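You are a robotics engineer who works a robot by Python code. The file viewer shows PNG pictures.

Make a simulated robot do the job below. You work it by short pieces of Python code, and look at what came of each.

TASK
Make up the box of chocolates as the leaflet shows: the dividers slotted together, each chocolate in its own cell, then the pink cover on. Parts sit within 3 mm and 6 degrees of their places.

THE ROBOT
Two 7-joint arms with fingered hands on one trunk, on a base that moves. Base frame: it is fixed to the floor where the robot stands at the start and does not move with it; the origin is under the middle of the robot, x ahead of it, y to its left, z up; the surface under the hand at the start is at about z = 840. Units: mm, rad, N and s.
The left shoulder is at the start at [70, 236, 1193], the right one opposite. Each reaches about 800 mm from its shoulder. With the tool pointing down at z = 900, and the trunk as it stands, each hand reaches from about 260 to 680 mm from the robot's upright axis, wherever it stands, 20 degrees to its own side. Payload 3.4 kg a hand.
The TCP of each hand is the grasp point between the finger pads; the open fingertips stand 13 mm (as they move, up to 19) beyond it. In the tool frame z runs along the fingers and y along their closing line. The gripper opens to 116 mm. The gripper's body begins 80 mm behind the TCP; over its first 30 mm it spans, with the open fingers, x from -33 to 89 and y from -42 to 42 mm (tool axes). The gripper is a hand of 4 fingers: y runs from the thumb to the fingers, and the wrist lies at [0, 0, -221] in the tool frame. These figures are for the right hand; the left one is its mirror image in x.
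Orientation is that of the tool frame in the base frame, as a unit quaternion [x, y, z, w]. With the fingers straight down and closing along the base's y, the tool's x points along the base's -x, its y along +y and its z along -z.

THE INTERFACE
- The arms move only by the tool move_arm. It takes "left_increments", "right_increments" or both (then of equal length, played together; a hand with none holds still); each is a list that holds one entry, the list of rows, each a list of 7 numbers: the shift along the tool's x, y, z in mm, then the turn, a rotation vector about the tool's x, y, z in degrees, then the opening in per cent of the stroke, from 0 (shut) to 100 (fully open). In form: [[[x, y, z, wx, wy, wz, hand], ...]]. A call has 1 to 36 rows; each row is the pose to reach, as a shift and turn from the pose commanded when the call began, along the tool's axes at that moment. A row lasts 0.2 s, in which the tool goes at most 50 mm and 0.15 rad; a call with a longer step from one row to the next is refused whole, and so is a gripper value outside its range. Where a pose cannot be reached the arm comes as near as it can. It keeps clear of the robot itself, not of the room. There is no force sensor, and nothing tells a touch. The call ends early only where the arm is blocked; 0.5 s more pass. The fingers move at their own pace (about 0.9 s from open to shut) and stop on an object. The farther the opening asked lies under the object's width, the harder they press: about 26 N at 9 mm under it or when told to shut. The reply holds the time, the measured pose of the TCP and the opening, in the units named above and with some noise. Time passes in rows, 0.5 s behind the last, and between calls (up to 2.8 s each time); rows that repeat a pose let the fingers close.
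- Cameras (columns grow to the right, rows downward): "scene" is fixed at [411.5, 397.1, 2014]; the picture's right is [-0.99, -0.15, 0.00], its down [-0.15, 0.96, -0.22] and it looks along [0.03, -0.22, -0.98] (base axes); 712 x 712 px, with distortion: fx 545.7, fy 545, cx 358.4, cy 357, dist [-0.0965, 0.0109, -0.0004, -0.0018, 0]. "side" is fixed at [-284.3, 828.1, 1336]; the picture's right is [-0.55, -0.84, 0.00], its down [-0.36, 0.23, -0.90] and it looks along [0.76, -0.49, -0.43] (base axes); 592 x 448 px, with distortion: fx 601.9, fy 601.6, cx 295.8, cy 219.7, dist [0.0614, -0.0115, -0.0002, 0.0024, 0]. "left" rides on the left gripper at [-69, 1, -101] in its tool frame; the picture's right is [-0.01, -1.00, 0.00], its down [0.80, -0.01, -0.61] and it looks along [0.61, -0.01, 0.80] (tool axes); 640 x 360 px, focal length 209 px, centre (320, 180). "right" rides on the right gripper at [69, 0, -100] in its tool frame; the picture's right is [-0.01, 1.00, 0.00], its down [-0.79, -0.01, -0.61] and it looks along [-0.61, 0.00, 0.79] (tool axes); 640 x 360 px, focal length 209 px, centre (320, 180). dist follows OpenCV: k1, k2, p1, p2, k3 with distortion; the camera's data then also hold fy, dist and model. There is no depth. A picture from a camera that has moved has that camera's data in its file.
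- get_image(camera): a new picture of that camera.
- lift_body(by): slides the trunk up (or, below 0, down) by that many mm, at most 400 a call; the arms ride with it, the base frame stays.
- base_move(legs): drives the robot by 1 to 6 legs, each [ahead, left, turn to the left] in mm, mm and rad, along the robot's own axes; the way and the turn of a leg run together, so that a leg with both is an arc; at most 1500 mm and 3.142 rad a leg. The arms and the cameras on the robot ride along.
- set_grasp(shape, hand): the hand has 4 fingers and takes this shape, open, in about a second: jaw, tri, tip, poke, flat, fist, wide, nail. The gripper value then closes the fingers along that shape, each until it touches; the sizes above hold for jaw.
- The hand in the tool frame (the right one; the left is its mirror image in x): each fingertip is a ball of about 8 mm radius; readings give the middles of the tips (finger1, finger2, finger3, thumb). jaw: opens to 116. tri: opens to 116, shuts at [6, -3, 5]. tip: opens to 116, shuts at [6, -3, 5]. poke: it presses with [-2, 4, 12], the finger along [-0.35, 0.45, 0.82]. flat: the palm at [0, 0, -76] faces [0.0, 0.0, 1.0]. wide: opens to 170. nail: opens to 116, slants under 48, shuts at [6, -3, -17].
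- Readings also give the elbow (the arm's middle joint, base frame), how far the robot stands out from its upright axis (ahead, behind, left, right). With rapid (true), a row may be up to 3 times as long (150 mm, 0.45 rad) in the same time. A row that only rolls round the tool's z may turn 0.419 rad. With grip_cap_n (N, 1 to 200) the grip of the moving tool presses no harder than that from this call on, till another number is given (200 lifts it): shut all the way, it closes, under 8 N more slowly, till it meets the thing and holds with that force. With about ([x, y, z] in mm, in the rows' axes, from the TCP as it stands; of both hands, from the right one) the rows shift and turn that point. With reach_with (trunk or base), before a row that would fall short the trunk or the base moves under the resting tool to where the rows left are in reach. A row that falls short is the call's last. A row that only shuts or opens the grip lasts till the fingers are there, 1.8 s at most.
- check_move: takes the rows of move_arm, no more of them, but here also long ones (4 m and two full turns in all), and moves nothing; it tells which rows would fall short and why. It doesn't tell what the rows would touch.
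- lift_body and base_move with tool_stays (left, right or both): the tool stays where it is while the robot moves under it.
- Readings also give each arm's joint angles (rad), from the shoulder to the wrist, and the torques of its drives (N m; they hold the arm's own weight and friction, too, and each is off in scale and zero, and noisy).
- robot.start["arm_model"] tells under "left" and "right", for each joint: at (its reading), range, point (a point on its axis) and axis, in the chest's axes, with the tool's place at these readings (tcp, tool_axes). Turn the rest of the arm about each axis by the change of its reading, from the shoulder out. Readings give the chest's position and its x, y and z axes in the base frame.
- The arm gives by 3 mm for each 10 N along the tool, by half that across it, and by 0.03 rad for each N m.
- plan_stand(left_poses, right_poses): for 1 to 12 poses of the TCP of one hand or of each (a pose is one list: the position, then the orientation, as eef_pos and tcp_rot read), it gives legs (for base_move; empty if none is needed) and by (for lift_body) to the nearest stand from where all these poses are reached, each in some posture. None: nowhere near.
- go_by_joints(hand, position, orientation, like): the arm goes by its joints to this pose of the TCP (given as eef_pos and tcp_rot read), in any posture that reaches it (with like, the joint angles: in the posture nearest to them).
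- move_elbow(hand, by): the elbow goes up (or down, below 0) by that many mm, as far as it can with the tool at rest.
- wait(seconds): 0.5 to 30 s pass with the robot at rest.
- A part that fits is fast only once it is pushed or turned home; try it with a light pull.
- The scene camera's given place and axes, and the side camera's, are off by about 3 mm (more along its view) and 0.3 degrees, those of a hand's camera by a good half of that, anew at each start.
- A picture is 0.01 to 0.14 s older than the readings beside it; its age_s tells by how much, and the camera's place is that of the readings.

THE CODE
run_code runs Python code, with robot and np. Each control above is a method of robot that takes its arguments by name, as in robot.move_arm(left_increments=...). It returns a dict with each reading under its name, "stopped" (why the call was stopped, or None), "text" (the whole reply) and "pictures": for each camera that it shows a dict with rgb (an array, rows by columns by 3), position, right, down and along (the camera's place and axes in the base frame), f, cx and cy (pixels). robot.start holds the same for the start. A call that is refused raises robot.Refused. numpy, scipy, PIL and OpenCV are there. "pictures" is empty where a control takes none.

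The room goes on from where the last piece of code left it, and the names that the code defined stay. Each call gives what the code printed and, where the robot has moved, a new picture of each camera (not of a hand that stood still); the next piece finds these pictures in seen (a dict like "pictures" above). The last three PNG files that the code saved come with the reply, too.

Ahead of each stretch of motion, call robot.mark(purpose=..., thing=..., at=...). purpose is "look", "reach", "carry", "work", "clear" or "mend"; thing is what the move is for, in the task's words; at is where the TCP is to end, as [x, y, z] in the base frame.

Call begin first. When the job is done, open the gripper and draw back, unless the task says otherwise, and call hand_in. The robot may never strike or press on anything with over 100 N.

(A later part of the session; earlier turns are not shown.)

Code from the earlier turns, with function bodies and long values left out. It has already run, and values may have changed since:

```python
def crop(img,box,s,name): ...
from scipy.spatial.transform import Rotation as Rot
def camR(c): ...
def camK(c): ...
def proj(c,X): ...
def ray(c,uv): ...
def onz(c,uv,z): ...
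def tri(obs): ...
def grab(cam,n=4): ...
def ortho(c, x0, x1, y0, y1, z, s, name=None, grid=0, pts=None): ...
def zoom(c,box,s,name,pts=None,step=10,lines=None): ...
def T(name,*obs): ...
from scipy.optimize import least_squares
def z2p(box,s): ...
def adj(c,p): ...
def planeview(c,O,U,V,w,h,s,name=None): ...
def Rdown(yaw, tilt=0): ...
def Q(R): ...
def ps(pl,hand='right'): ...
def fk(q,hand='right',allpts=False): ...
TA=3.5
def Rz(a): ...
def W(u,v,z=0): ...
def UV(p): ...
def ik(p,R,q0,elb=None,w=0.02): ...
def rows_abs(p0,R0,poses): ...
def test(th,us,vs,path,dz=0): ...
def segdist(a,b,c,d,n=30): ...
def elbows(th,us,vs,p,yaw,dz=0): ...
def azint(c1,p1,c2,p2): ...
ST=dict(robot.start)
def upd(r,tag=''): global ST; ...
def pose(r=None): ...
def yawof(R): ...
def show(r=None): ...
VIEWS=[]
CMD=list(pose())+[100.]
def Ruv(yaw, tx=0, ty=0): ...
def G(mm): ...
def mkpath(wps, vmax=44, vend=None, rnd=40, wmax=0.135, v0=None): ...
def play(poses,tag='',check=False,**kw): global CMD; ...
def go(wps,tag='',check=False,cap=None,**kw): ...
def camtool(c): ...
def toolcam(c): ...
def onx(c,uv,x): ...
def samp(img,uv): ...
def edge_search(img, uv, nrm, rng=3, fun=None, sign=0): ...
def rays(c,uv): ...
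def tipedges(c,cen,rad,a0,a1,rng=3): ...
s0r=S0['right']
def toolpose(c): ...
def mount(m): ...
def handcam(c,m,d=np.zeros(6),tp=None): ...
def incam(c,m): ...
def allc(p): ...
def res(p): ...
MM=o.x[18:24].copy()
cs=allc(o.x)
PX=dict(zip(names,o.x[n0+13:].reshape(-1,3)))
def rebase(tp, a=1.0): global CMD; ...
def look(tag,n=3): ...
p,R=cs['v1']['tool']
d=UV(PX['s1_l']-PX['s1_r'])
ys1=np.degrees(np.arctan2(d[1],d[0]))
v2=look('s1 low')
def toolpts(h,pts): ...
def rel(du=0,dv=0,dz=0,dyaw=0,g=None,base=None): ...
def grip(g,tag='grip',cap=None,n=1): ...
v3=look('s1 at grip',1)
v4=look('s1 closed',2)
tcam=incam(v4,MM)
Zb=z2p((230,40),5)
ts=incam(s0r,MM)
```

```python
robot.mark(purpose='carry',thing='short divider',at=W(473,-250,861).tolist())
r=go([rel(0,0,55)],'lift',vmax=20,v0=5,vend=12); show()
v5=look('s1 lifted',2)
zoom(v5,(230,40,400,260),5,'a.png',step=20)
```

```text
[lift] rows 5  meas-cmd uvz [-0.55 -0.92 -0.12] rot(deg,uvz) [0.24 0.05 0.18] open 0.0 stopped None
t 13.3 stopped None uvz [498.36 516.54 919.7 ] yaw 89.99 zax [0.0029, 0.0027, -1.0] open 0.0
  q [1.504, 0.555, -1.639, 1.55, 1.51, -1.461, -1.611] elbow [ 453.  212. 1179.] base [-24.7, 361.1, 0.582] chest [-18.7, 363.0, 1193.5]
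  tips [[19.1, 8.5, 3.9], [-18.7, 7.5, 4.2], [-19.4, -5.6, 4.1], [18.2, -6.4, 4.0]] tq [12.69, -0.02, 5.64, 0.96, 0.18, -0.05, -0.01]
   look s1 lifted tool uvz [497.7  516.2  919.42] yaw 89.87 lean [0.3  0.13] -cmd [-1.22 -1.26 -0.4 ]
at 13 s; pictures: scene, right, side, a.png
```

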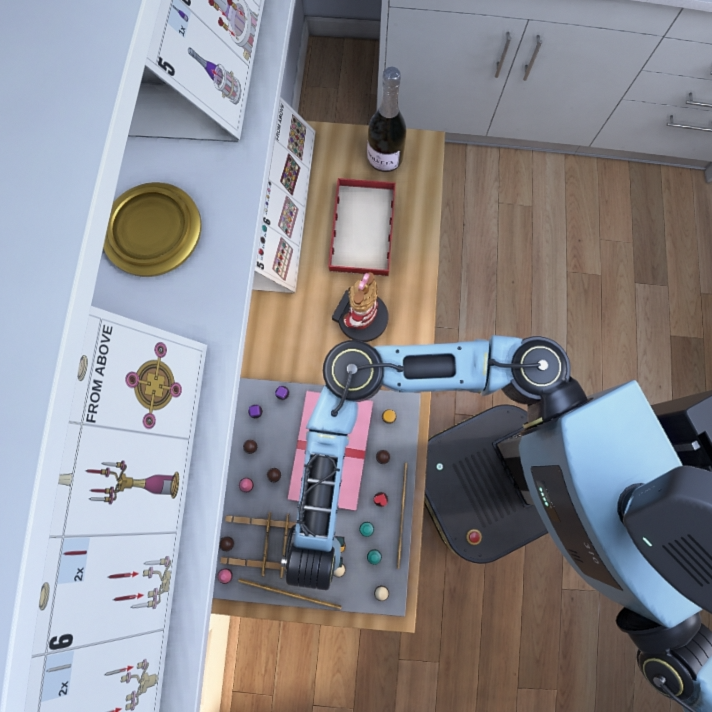

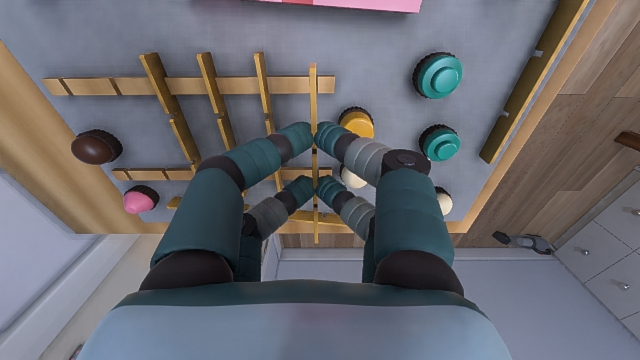

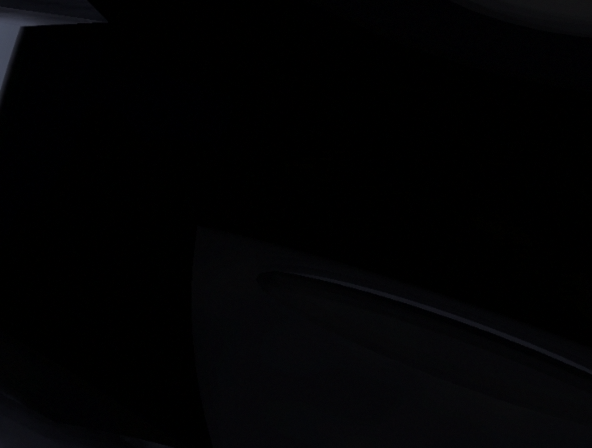

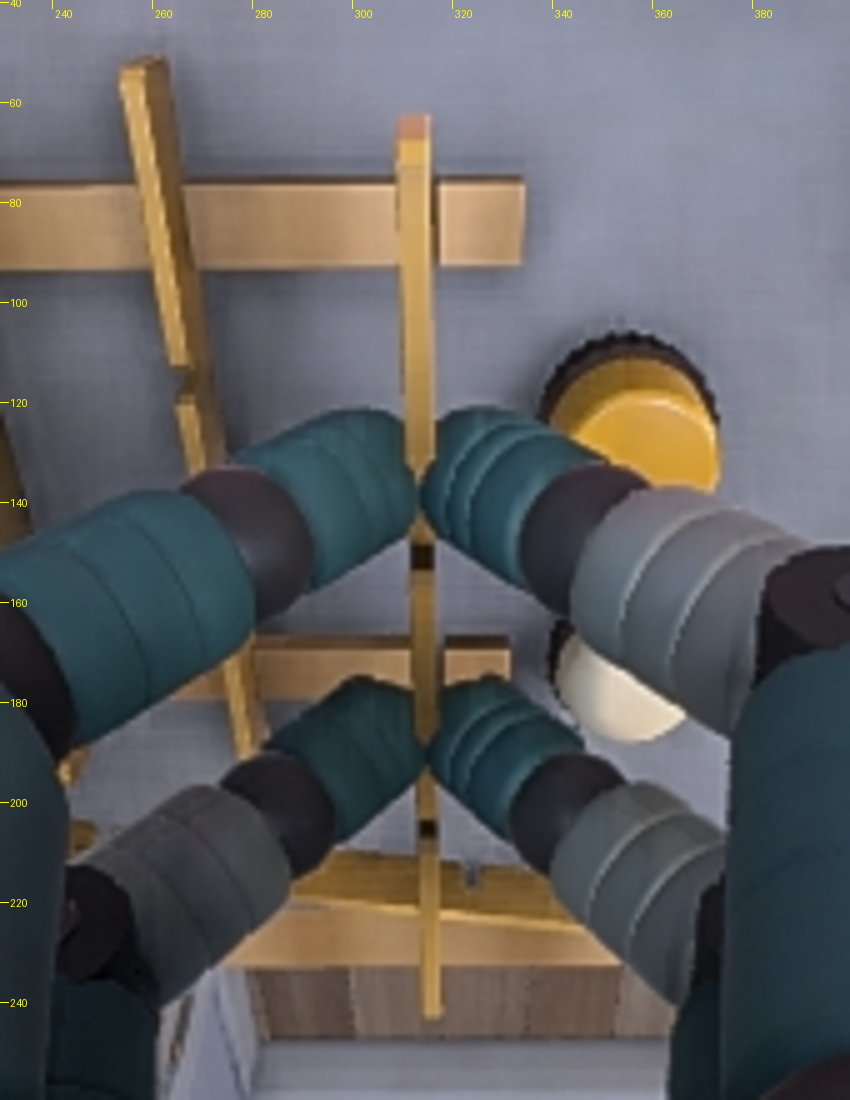

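```python
r=go([(W(500,400,1075),Ruv(75),0),(W(500,180,1128),Ruv(45),0),(W(485,-100,1128),Ruv(12),0),(W(463,-250,990),Ruv(0),0),(W(462,-250,915),Ruv(0),0)],'carry',check=True,rnd=70); show()
v6=look('box hover 1',3)
zoom(v6,(100,0,640,300),2.8,'a.png',step=20)
```

```text
[carry] rows 25  meas-cmd uvz [-0.69  0.27 -3.  ] rot(deg,uvz) [ 0.34 -0.01 -0.06] open 0.0 stopped None
t 19.8 stopped None uvz [ 461.31 -249.73  912.  ] yaw -0.06 zax [0.0002, 0.006, -1.0] open 0.0
  q [1.333, 2.049, -1.766, 1.047, 1.883, -1.285, -2.105] elbow [ 221.  -77. 1211.] base [-24.7, 361.1, 0.582] chest [-19.6, 359.8, 1194.8]
  tips [[18.7, 7.0, 4.0], [-18.7, 7.5, 4.2], [-19.4, -5.6, 4.1], [18.2, -6.4, 4.0]] tq [-2.3, 3.78, 4.27, -0.93, 0.15, 0.0, -0.01]
   look box hover 1 tool uvz [ 462.   -249.98  911.49] yaw -0.07 lean [-0.08  0.22] -cmd [-0.    0.02 -3.51]
at 20 s; pictures: scene, right, side, a.png
```

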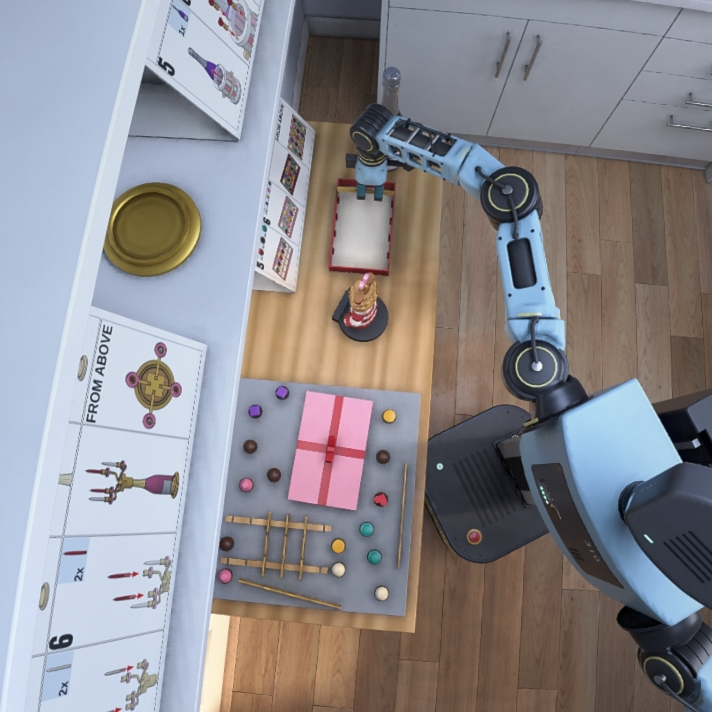

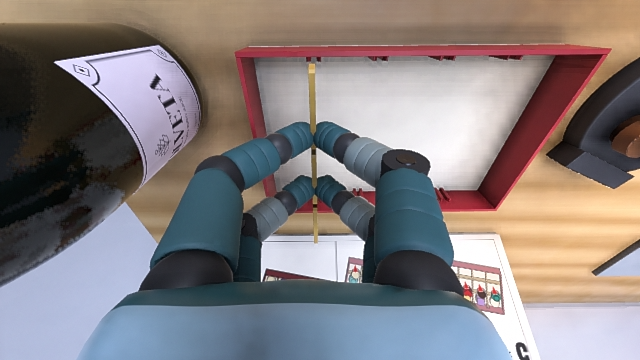

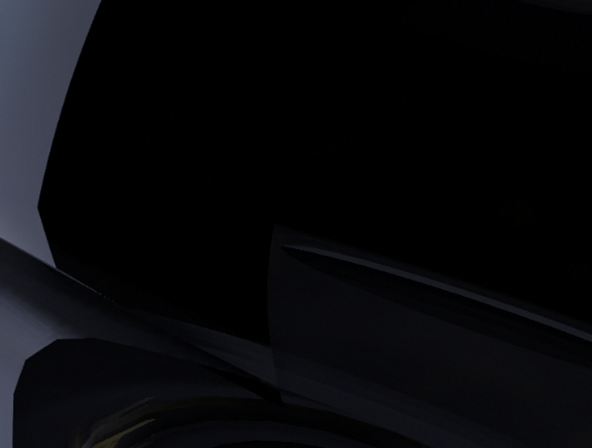

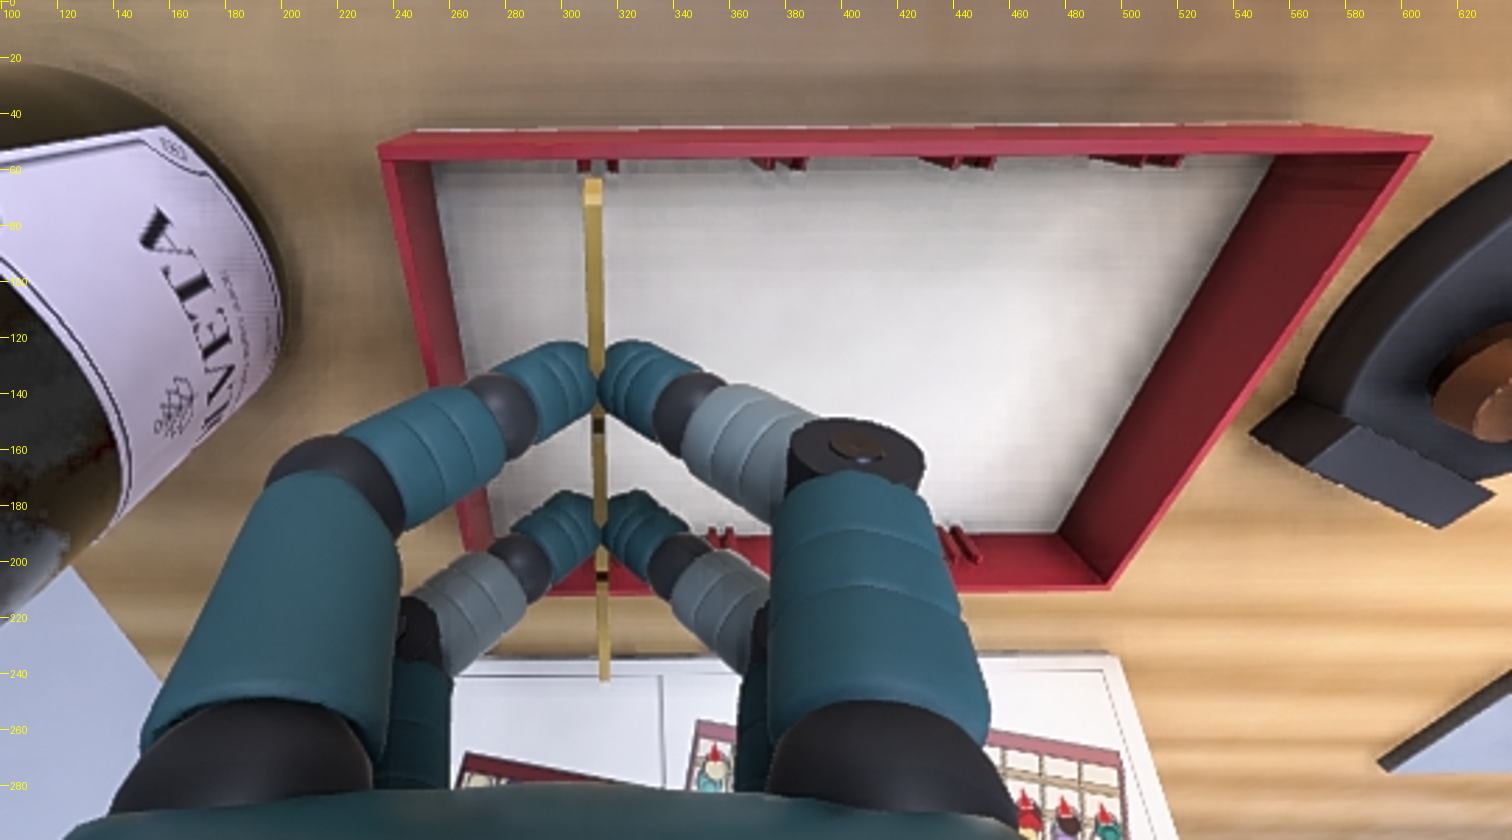

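```python
zoom(v6,(228,35,408,85),8,'a.png'); zoom(v6,(420,35,620,85),7.5,'b.png'); zoom(v6,(335,175,515,225),8,'c.png')
```

```text
at 20 s; pictures: a.png, b.png, c.png
```

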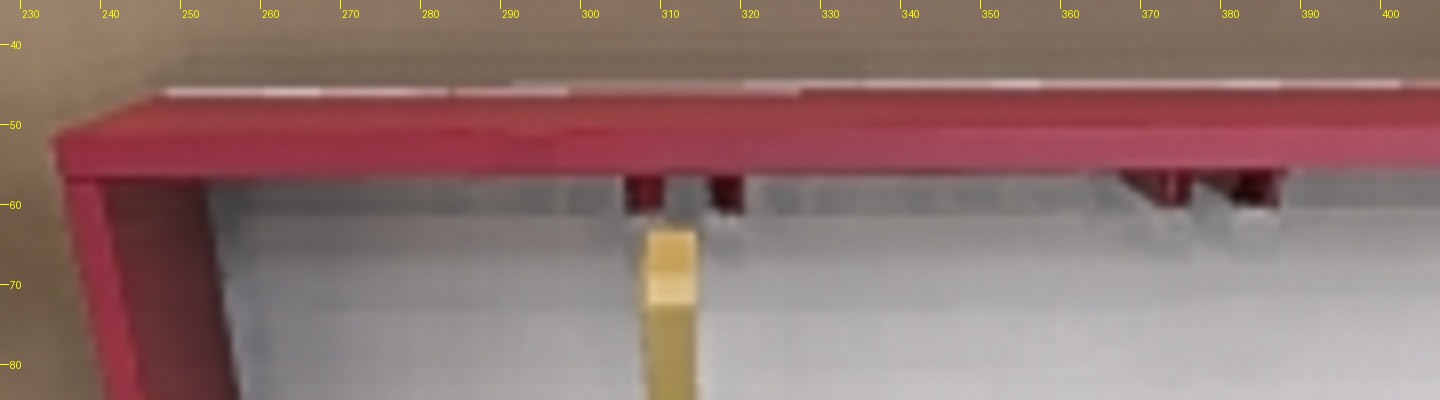

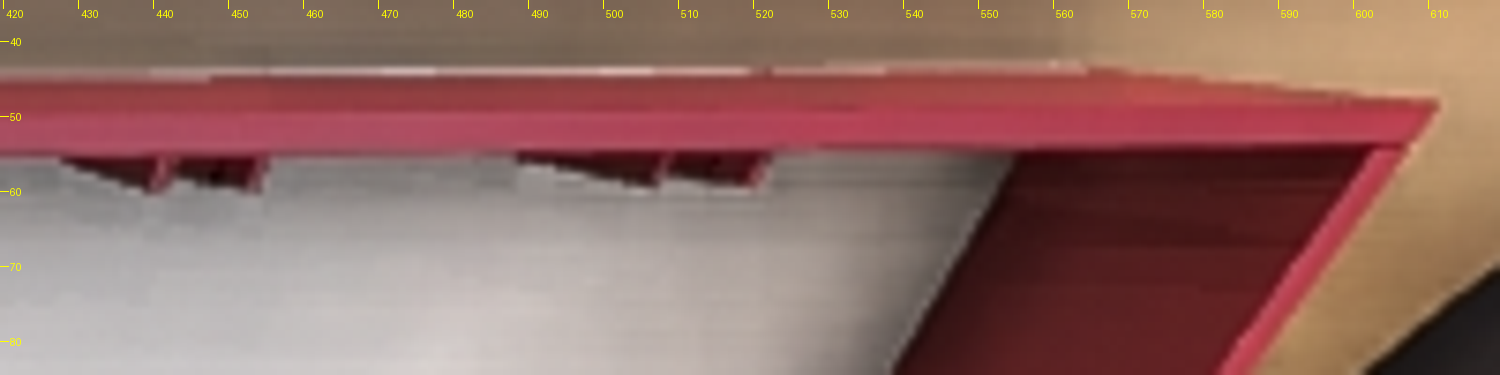

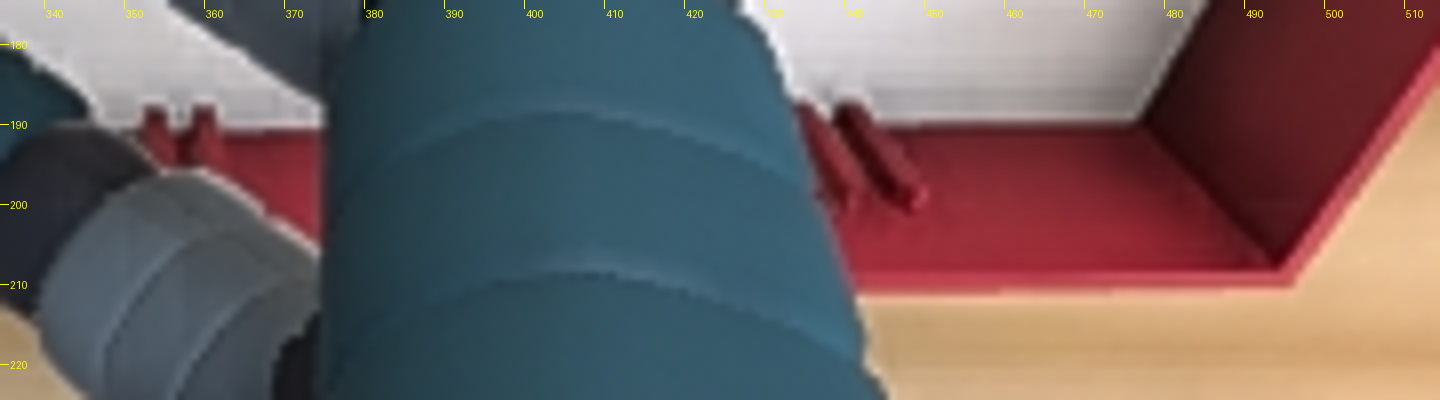

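```python
def redness(S): return (S[...,0]-S[...,1])/(S[...,0]+S[...,1]+12)
# box params: u,v,yaw, A,B (outer halves), t, ztop, zfloor
BX=np.array([473.,-185.,0.,68.,111.,3.,874.,845.])
def bpt(bx,a,b,z):
    a,b,z=np.broadcast_arrays(a,b,z)
    return np.stack([a,b,z],-1)@Rz(TA+bx[2]).T+W(bx[0],bx[1],0)
def boxlines(bx):
    A,B,t,zt,zf=bx[3:8]; L={}
    s=np.linspace(-1,1,60); s2=np.linspace(-1,1,40)
    for sg,nm in ((-1,'near'),(1,'far')):
        L[nm+'_out']=(bpt(bx,sg*A,s*(B-2),zt),np.array([-sg,0,0]),(sg,0))
        L[nm+'_in']=(bpt(bx,sg*(A-t),s*(B-t-2),zt),np.array([sg,0,0]),(sg,0))
        L[nm+'_floor']=(bpt(bx,sg*(A-t),s*(B-t-2),zf),np.array([sg,0,0]),(sg,0))
    for sg,nm in ((-1,'right'),(1,'left')):
        L[nm+'_out']=(bpt(bx,s2*(A-2),sg*B,zt),np.array([0,-sg,0]),(0,sg))
        L[nm+'_in']=(bpt(bx,s2*(A-t-2),sg*(B-t),zt),np.array([0,sg,0]),(0,sg))
        L[nm+'_floor']=(bpt(bx,s2*(A-t-2),sg*(B-t),zf),np.array([0,sg,0]),(0,sg))
    return L
def box_meas(c,bx,rng=4,floor=True):
    img=c['rgb'].astype(float); out={}; cb=Rz(-TA-bx[2])@(c['position']-W(bx[0],bx[1],0)); H,Wd=img.shape[:2]
    for nm,(X,inw,(sa,sb)) in boxlines(bx).items():
        dist=(cb[0]*sa-bx[3]) if sa else (cb[1]*sb-bx[4])   # >0: camera outside of that wall
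        if nm.endswith('out') and dist>0: continue
        if nm.endswith('_in') and dist<-bx[5]: continue
        if nm.endswith('floor') and (dist>-bx[5]-2 or not floor): continue
        uv=proj(c,X); tg=np.gradient(uv,axis=0); n=np.c_[-tg[:,1],tg[:,0]]; n/=np.linalg.norm(n,axis=1)[:,None]
        d=proj(c,X+Rz(TA+bx[2])@inw)-uv; n*=np.sign((n*d).sum(1))[:,None]   # n points to the red side
        e,w=edge_search(img,uv,n,rng,fun=lambda S:-S[...,1:2].mean(-1),sign=1)
        a=samp(img,e+1.3*n); b=samp(img,e-2.5*n)
        ok=(redness(a)>.22)&(redness(b)<.2)&(b[:,0]>=b[:,2]*.93)&(b[:,1]>75)&(w>12)&(uv[:,0]>3)&(uv[:,0]<Wd-4)&(uv[:,1]>3)&(uv[:,1]<H-4)
        if ok.sum()>=3: out[nm]=(np.where(ok)[0],e[ok],n[ok])
    return out
def box_res(c,bx,ms):
    L=boxlines(bx); return np.concatenate([((proj(c,L[nm][0][i])-e)*n).sum(1) for nm,(i,e,n) in ms.items()])
def drawbox(c,bx,box,s,name,ms=None,extra=None,pts=None):
    L=boxlines(bx); P_=[e for (i,e,n) in ms.values()] if ms else []
    if pts is not None: P_.append(pts)
    return zoom(c,box,s,name,step=20,lines=[proj(c,v[0]) for v in L.values()]+(extra or []),pts=np.vstack(P_) if P_ else None)
def recam(h,d=np.zeros(6),m=None): return handcam(h,MM if m is None else m,d,tp=h['tp'])
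Za=z2p((228,35),8); Zb=z2p((420,35),7.5); Zc=z2p((335,175),8)
cp=[((-1,-1,0,'t'),Za(52,138)),((-1,1,0,'t'),Zb(1441,101)),((-1,-1,1,'t'),Za(98,175)),((-1,1,1,'t'),Zb(1373,144)),((1,1,0,'t'),Zc(1294,286)),((1,1,1,'t'),Zc(1278,268)),((1,1,1,'f'),Zc(1139,122))]
def cpt(bx,k): return bpt(bx,k[0]*(bx[3]-k[2]*bx[5]),k[1]*(bx[4]-k[2]*bx[5]),bx[6] if k[3]=='t' else bx[7])
f=lambda bx:np.r_[np.concatenate([proj(v6,cpt(bx,k))-uv for k,uv in cp]),(bx[6]-874)/.3]
BX=least_squares(f,BX).x; print(BX,f(BX))
h0=handcam(s0r,MM)
for it in range(2):
    m6=box_meas(v6,BX,3); m0=box_meas(h0,BX,3)
    def f(p):
        bx=p[:8]; a=recam(v6,p[8:14]); b=recam(h0,p[14:20]); sg=np.array([.5]*3+[.1]*3)
        return np.r_[box_res(a,bx,m6)/.5,box_res(b,bx,m0)/.7,np.concatenate([proj(a,cpt(bx,k))-uv for k,uv in cp])/.4,p[8:14]/sg,p[14:20]/sg]
    o=least_squares(f,np.r_[BX,np.zeros(12)],loss='soft_l1'); BX=o.x[:8]; print(BX,o.x[8:],np.std(o.fun))
print(np.sqrt(np.diag(np.linalg.inv(o.jac.T@o.jac)))[:8])
h6=recam(v6,o.x[8:14])
drawbox(h6,BX,(220,30,630,230),3.7,'a.png',m6); drawbox(recam(h0,o.x[14:20]),BX,(135,55,295,155),8,'b.png',m0)
```

```text
[ 473.06 -184.94   -0.13   67.05  110.13    2.78  874.    846.78] [-0.09 -0.27  0.06  0.13  0.09  0.56  0.47 -0.04 -0.8  -0.38 -0.22 -0.12  0.15 -0.14 -0.  ]
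[ 473.12 -184.65   -0.17   67.05  110.32    2.93  874.08  845.88] [ 0.03  0.18 -0.18  0.02  0.26  0.01 -0.03 -0.18  0.18  0.    0.02 -0.03] 1.1036547534338244
[ 473.11 -184.66   -0.17   67.07  110.33    2.92  874.03  845.83] [ 0.03  0.18 -0.17  0.01  0.26  0.02 -0.03 -0.18  0.17  0.    0.02 -0.03] 1.1088624868200303
[0.51 0.47 0.09 0.2  0.3  0.1  0.76 0.83]
at 20 s; pictures: a.png, b.png
```

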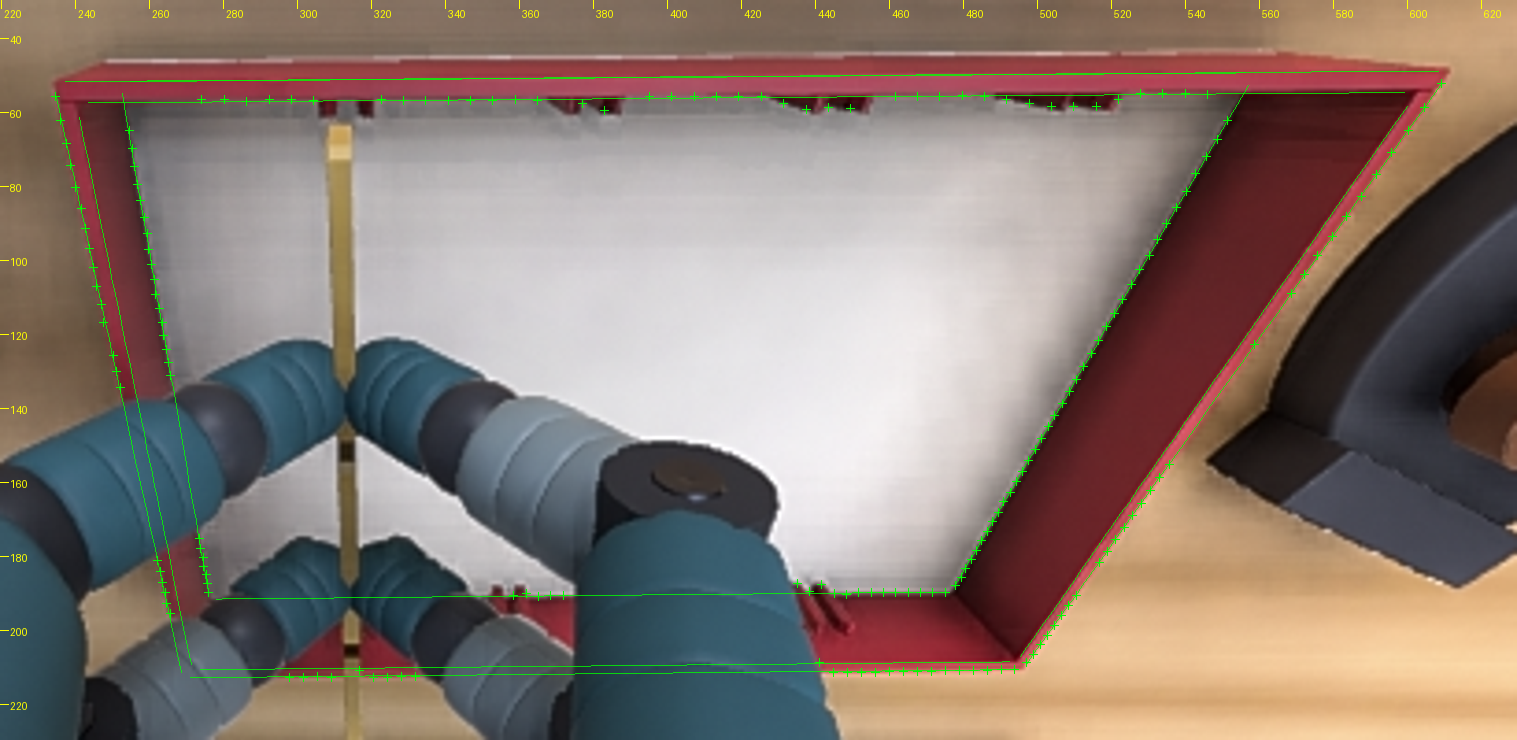

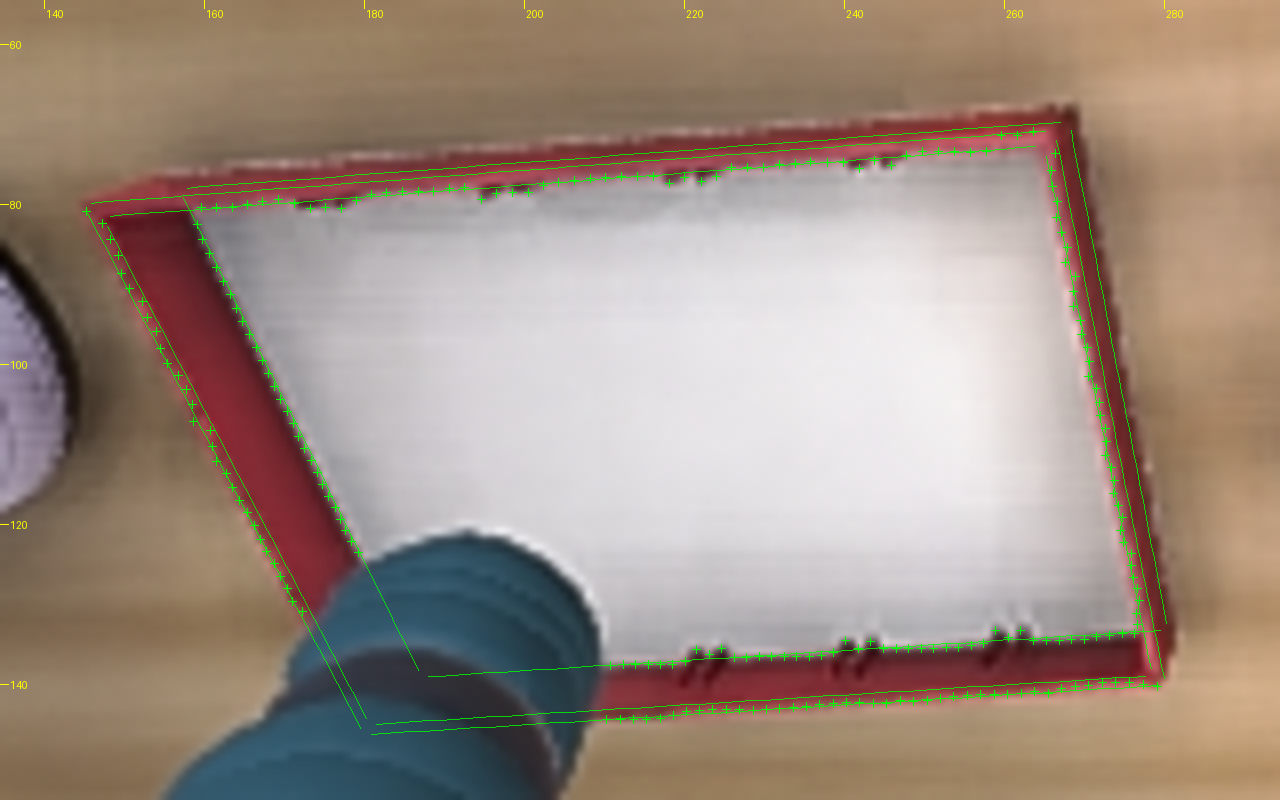

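```python
tcam=incam(v6,MM)
def prof_rows(c,col0,col1,r0,r1):
    rows=np.arange(r0,r1); cols=np.linspace(col0,col1,len(rows))
    return np.c_[rows,samp(c['rgb'].astype(float),np.c_[cols,rows])].round().astype(int)
print(prof_rows(v6,311.3,311.5,60,76).tolist()); print(prof_rows(v6,313.3,313.4,144,160).tolist()); print(prof_rows(v6,314.2,314.3,200,212).tolist()); print(prof_rows(v6,315,315,238,247).tolist())
for z in (-1,0,1,2):
    print(z,[onz(tcam,p,z+dz)[0].round(2) for p,dz in [((311.3,62.9),17),((311.3,68.4),2),((311.3,72.5),0),((313.4,148.5),1),((313.4,154.3),1),((314.2,203.5),1),((314.2,207.2),1),((315,242.4),0)]])
def lr_edges(c,row,col,half=6):
    img=c['rgb'].astype(float); yel=lambda S:(S[...,0]+S[...,1])/2-S[...,2]
    a=edge_search(img,np.array([[col-3.,row]]),np.array([[1.,0]]),3,fun=yel,sign=1)[0][0]; b=edge_search(img,np.array([[col+3.,row]]),np.array([[1.,0]]),3,fun=yel,sign=-1)[0][0]
    return a,b
for row in (76,85,100,115,165,170,215,225,238):
    a,b=lr_edges(v6,row,311.3+(row-65)*.021); print(row,a[0].round(2),b[0].round(2),onz(tcam,a,.5),onz(tcam,b,.5))
# slots
toB=lambda p,bx=None:Rz(-TA-(BX if bx is None else bx)[2])@(np.array(p)-W(*(BX if bx is None else bx)[:2],0))
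for p in [(305.6,60.5),(310.3,60.5),(316,60.5),(320.5,60.5),(376.3,60.3),(387.3,60),(440.8,59.7),(453.8,59.5),(507.3,59.2),(520.5,59)]: print(p,toB(onz(h6,p,861)))
for p in [(352.3,187.5),(355.2,187.5),(358.5,187.5),(361.4,187.5),(436.3,187.2),(439,187.2),(442.2,187.2)]: print(p,toB(onz(h6,p,846)))
```

```text
[[60, 104, 93, 94], [61, 104, 96, 95], [62, 110, 99, 89], [63, 147, 126, 96], [64, 201, 169, 113], [65, 201, 164, 94], [66, 201, 162, 88], [67, 199, 161, 88], [68, 197, 161, 91], [69, 210, 178, 114], [70, 218, 189, 131], [71, 216, 188, 132], [72, 221, 194, 138], [73, 180, 154, 96], [74, 164, 140, 81], [75, 163, 139, 82]]
[[144, 78, 76, 68], [145, 87, 79, 59], [146, 90, 76, 49], [147, 95, 79, 48], [148, 105, 88, 61], [149, 70, 56, 35], [150, 40, 29, 13], [151, 40, 31, 16], [152, 39, 31, 16], [153, 35, 27, 11], [154, 57, 47, 29], [155, 117, 106, 85], [156, 111, 99, 77], [157, 112, 98, 71], [158, 107, 91, 59], [159, 105, 87, 50]]
[[200, 135, 113, 71], [201, 134, 111, 68], [202, 144, 122, 79], [203, 154, 134, 97], [204, 56, 38, 12], [205, 26, 10, 0], [206, 32, 16, 0], [207, 65, 47, 23], [208, 125, 105, 73], [209, 118, 97, 60], [210, 124, 102, 63], [211, 140, 117, 77]]
[[238, 173, 150, 104], [239, 174, 150, 105], [240, 174, 151, 106], [241, 172, 150, 109], [242, 165, 147, 119], [243, 188, 180, 171], [244, 216, 215, 221], [245, 209, 212, 224], [246, 208, 211, 225]]
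-1 [np.float64(53.09), np.float64(53.15), np.float64(51.85), np.float64(12.64), np.float64(8.84), np.float64(-30.57), np.float64(-34.18), np.float64(-73.51)]
0 [np.float64(52.94), np.float64(52.98), np.float64(51.66), np.float64(12.08), np.float64(8.24), np.float64(-31.54), np.float64(-35.18), np.float64(-74.91)]
1 [np.float64(52.79), np.float64(52.81), np.float64(51.47), np.float64(11.52), np.float64(7.64), np.float64(-32.52), np.float64(-36.19), np.float64(-76.3)]
2 [np.float64(52.64), np.float64(52.64), np.float64(51.29), np.float64(10.96), np.float64(7.05), np.float64(-33.49), np.float64(-37.2), np.float64(-77.7)]
76 308.05 314.4 [50.12 -0.81  0.5 ] [50.1   2.11  0.5 ]
85 308.55 314.48 [46.25 -0.73  0.5 ] [46.23  2.06  0.5 ]
100 309.04 314.77 [39.35 -0.77  0.5 ] [39.33  2.05  0.5 ]
115 309.7 315.11 [31.84 -0.72  0.5 ] [31.81  2.05  0.5 ]
165 311.39 315.8 [ 1.1  -0.82  0.5 ] [1.07 1.83 0.5 ]
170 311.72 315.92 [-2.58 -0.73  0.5 ] [-2.6   1.84  0.5 ]
215 312.65 316.5 [-42.68  -1.28   0.5 ] [-42.71   1.53   0.5 ]
225 313.23 317.2 [-53.77  -1.15   0.5 ] [-53.8    1.88   0.5 ]
238 313.6 317.24 [-69.74  -1.27   0.5 ] [-69.77   1.67   0.5 ]
(305.6, 60.5) [-60.47 -69.48 861.  ]
(310.3, 60.5) [-60.45 -66.42 861.  ]
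(316, 60.5) [-60.43 -62.71 861.  ]
(320.5, 60.5) [-60.41 -59.78 861.  ]
(376.3, 60.3) [-60.27 -23.38 861.  ]
(387.3, 60) [-60.39 -16.22 861.  ]
(440.8, 59.7) [-60.32  18.73 861.  ]
(453.8, 59.5) [-60.38  27.21 861.  ]
(507.3, 59.2) [-60.31  62.24 861.  ]
(520.5, 59) [-60.36  70.85 861.  ]
(352.3, 187.5) [ 59.54 -26.37 846.  ]
(355.2, 187.5) [ 59.58 -23.3  846.  ]
(358.5, 187.5) [ 59.62 -19.81 846.  ]
(361.4, 187.5) [ 59.66 -16.74 846.  ]
(436.3, 187.2) [ 60.23  62.71 846.  ]
(439, 187.2) [ 60.26  65.58 846.  ]
(442.2, 187.2) [ 60.3   68.99 846.  ]
at 20 s; pictures: none, as the robot has not moved
```

```python
BX[3:6]=[67.35,110.45,2.95]
def regbox(h,rng=3,floor=True,extra=None,quiet=False):
    d=np.zeros(6); sg=np.array([1.2]*3+[.12,.12,.3])
    for it in range(3):
        ms=box_meas(recam(h,d),BX,rng if it==0 else 2.5,floor)
        f=lambda d:np.r_[(box_res(recam(h,d),BX,ms)+0.25)/.5,d/sg]
        o=least_squares(f,d,loss='cauchy'); d=o.x
    g=recam(h,d); g['ms']=ms; p,R=g['tool']
    if not quiet: print('   reg d',np.r_[UV(d[:3]),d[3:]],'n',{k:len(v[0]) for k,v in ms.items()},'res %.2f'%np.median(np.abs(o.fun[:-6]*.5)),'\n   tool in box',toB(p),'yaw %.2f'%(yawof(R)-BX[2]),'lean',np.degrees(Rz(-TA)@R[:,2])[:2])
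    return g
def held(g,ih):
    # ih: (centre of top edge in tool frame, direction in tool frame)
    p,R=g['tool']; c=toB(p+R@ih[0]); d=Rz(-TA-BX[2])@R@ih[1]; return c,d
def align(g,ih,a,b,ztop,axis,gain=1.):
    c,d=held(g,ih); ang=np.degrees(np.arctan2(d[1],d[0])); e=((axis-ang+90)%180)-90
    sh=np.array([a,b,ztop])-c
    print('   held centre',c,'ang err %.2f'%e,'pitch %.2f'%np.degrees(d[2]),'-> shift',sh)
    p,R=g['tool']; arm=R@ih[0]; dp=Rz(TA+BX[2])@sh-(Rz(e)@arm-arm)
    dp[:2]*=gain
    return (CMD[0]+dp,Rz(e*gain)@CMD[1],CMD[2])
IH=(np.array([-10.8,.42,-.7]),np.array([1,.0037,0]))
g=regbox(v6)
rebase(g['tool'],1.0)
r=go([align(g,IH,0,-64.5,846+17+33,0)],'over wall',vmax=8,vend=2,v0=4)
g=regbox(look('over wall'))
align(g,IH,0,-64.5,896,0)
drawbox(g,BX,(220,30,640,260),3.5,'a.png',g['ms']); zoom(g,(285,45,345,90),16,'b.png')
```

```text
reg d [-0.39  0.06 -0.12  0.05  0.13  0.  ] n {'near_in': 45, 'far_out': 23, 'far_floor': 19, 'right_out': 20, 'right_floor': 23, 'left_out': 29, 'left_floor': 38} res 0.25 
   tool in box [-11.31 -65.29 911.37] yaw 0.10 lean [-0.21  0.28]
   held centre [ -0.51 -64.85 912.04] ang err 0.11 pitch 0.21 -> shift [  0.51   0.35 -16.04]
[over wall] rows 5  meas-cmd uvz [ 0.07 -0.69 -1.04] rot(deg,uvz) [ 0.17 -0.22  0.01] open 0.0 stopped None
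   look over wall tool uvz [ 462.67 -250.13  894.06] yaw 0.03 lean [-0.11  0.33] -cmd [ 0.56 -0.54 -1.28]
   reg d [-0.6   1.09  0.47 -0.06  0.2  -0.13] n {'near_in': 41, 'far_out': 29, 'far_floor': 14, 'right_out': 19, 'right_floor': 20, 'left_out': 23, 'left_floor': 39} res 0.27 
   tool in box [-10.85 -64.41 894.52] yaw 0.06 lean [-0.31  0.28]
   held centre [ -0.04 -63.98 895.16] ang err 0.15 pitch 0.32 -> shift [ 0.04 -0.52  0.84]
at 21 s; pictures: scene, right, side, a.png, b.png
```

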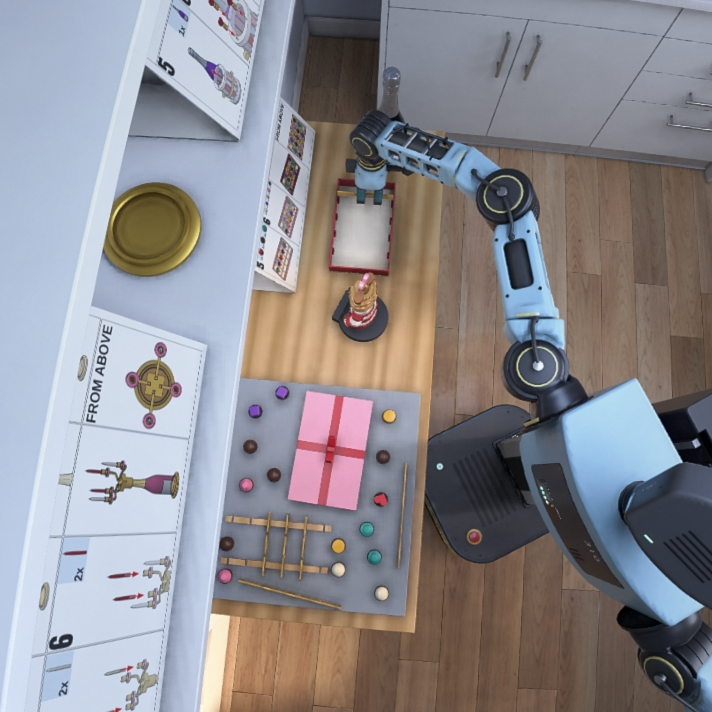

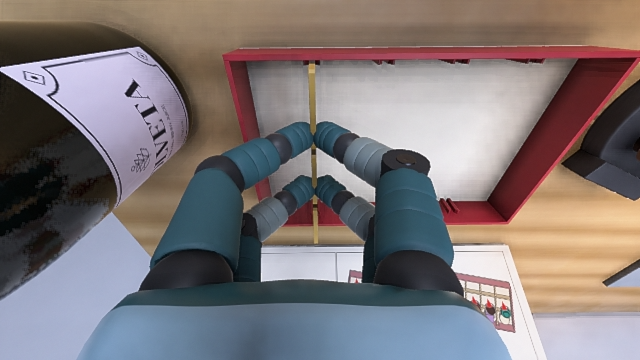

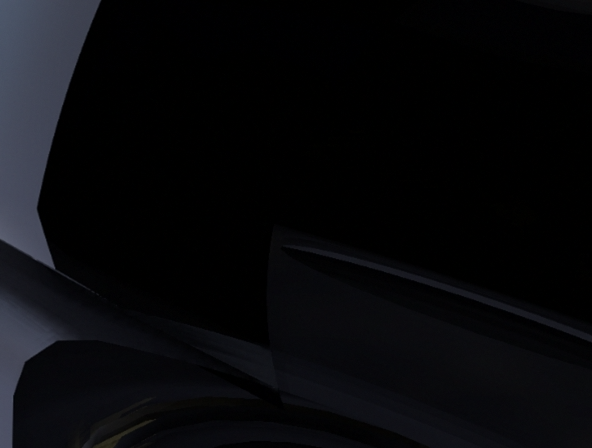

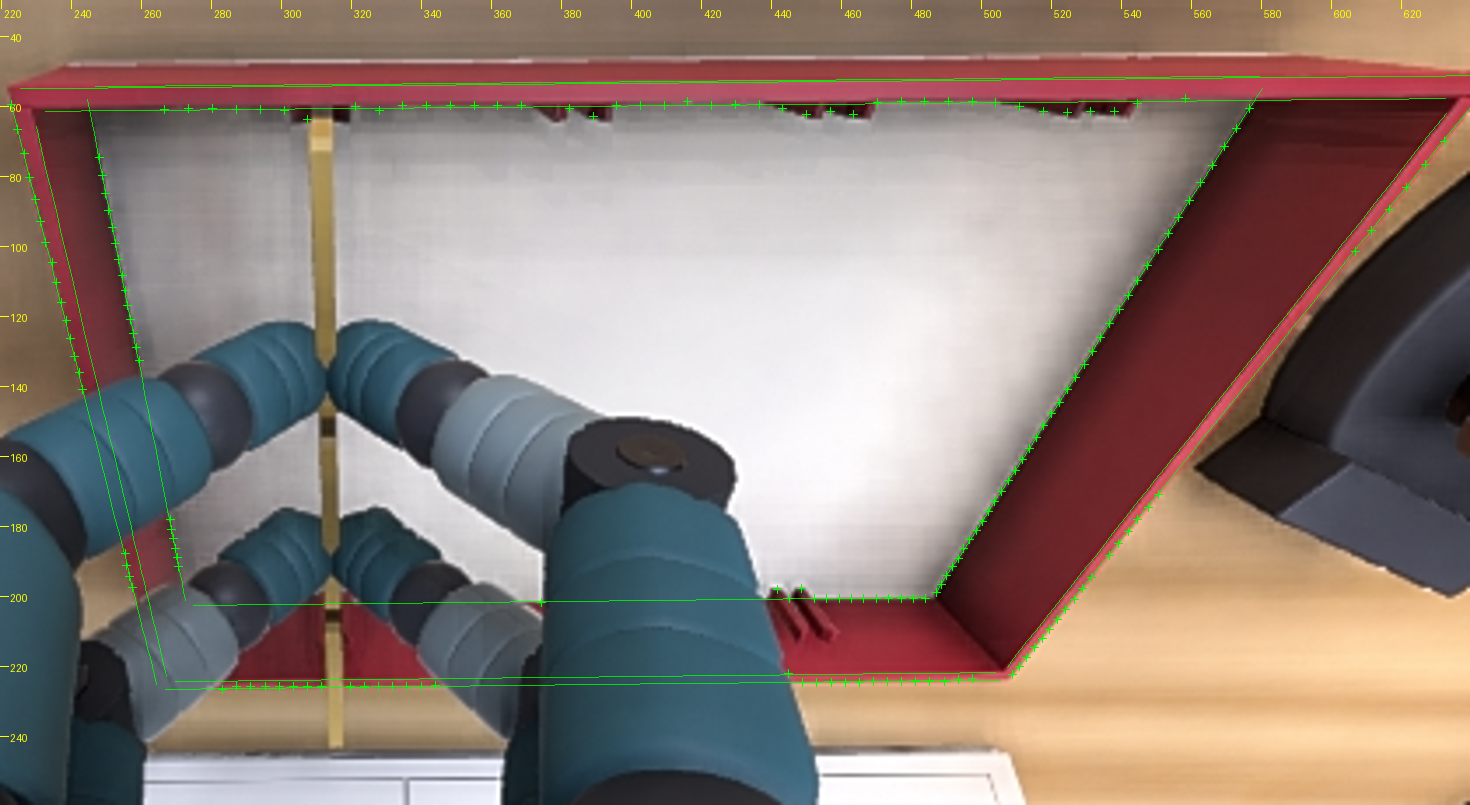

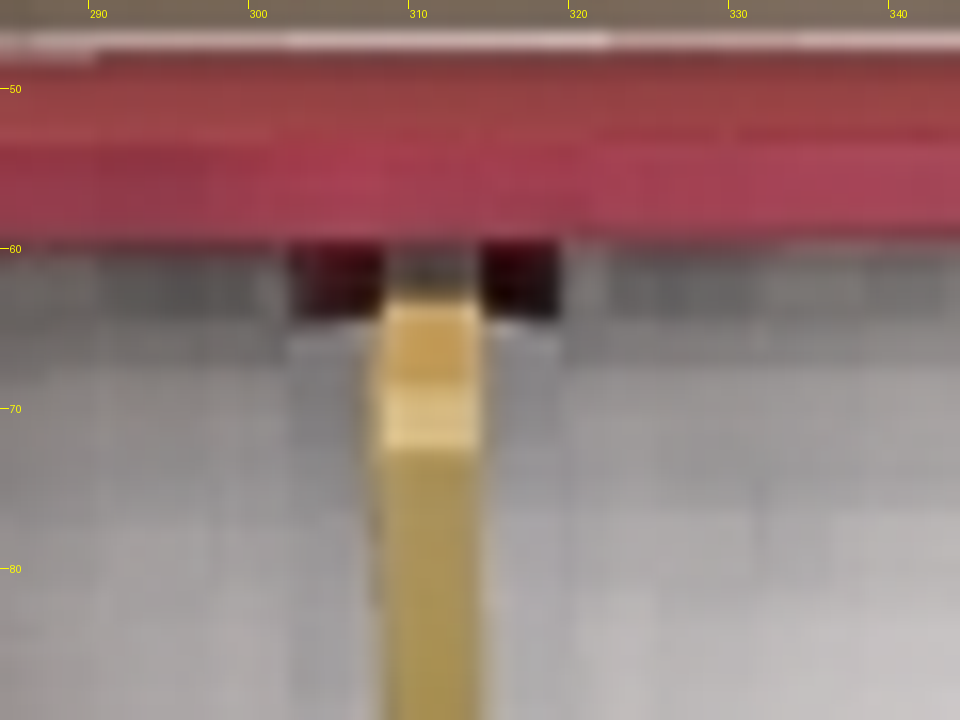

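```python
r=go([align(g,IH,0,-64.5,883,0)],'over ribs',vmax=6,vend=2,v0=3); print(r['right_joint torques'])
g=regbox(look('over ribs'))
align(g,IH,0,-64.5,883,0)
def divlines(g,ih,L=128,h=17):
    p,R=g['tool']; c=p+R@ih[0]; d=R@ih[1]; n=np.cross(R[:,2],d); out=[]
    for s in (-1.5,1.5): out.append(proj(g,np.array([c+d*L/2+n*s+R[:,2]*h,c+d*L/2+n*s,c-d*L/2+n*s])))
    return out
zoom(g,(285,45,345,90),16,'b.png'); zoom(g,(275,195,355,255),12,'a.png',lines=divlines(g,IH))
```

```text
held centre [ -0.04 -63.98 895.16] ang err 0.15 pitch 0.32 -> shift [  0.04  -0.52 -12.16]
[over ribs] rows 4  meas-cmd uvz [ 0.6  -2.28 -0.47] rot(deg,uvz) [ 0.06 -0.1  -0.25] open 0.0 stopped None
[-1.74, 2.55, 3.44, -1.05, 0.04, 0.08, 0.05]
   look over ribs tool uvz [ 462.54 -251.87  883.25] yaw -0.08 lean [-0.14  0.25] -cmd [ 0.38 -1.73  0.08]
   reg d [-0.81  1.22 -0.26 -0.01  0.26 -0.03] n {'near_in': 40, 'far_out': 35, 'far_floor': 19, 'right_out': 18, 'right_floor': 16, 'left_out': 18, 'left_floor': 37} res 0.25 
   tool in box [-11.18 -66.03 882.98] yaw 0.06 lean [-0.4   0.26]
   held centre [ -0.38 -65.6  883.61] ang err 0.15 pitch 0.40 -> shift [ 0.38  1.1  -0.61]
at 22 s; pictures: scene, right, side, b.png, a.png
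```

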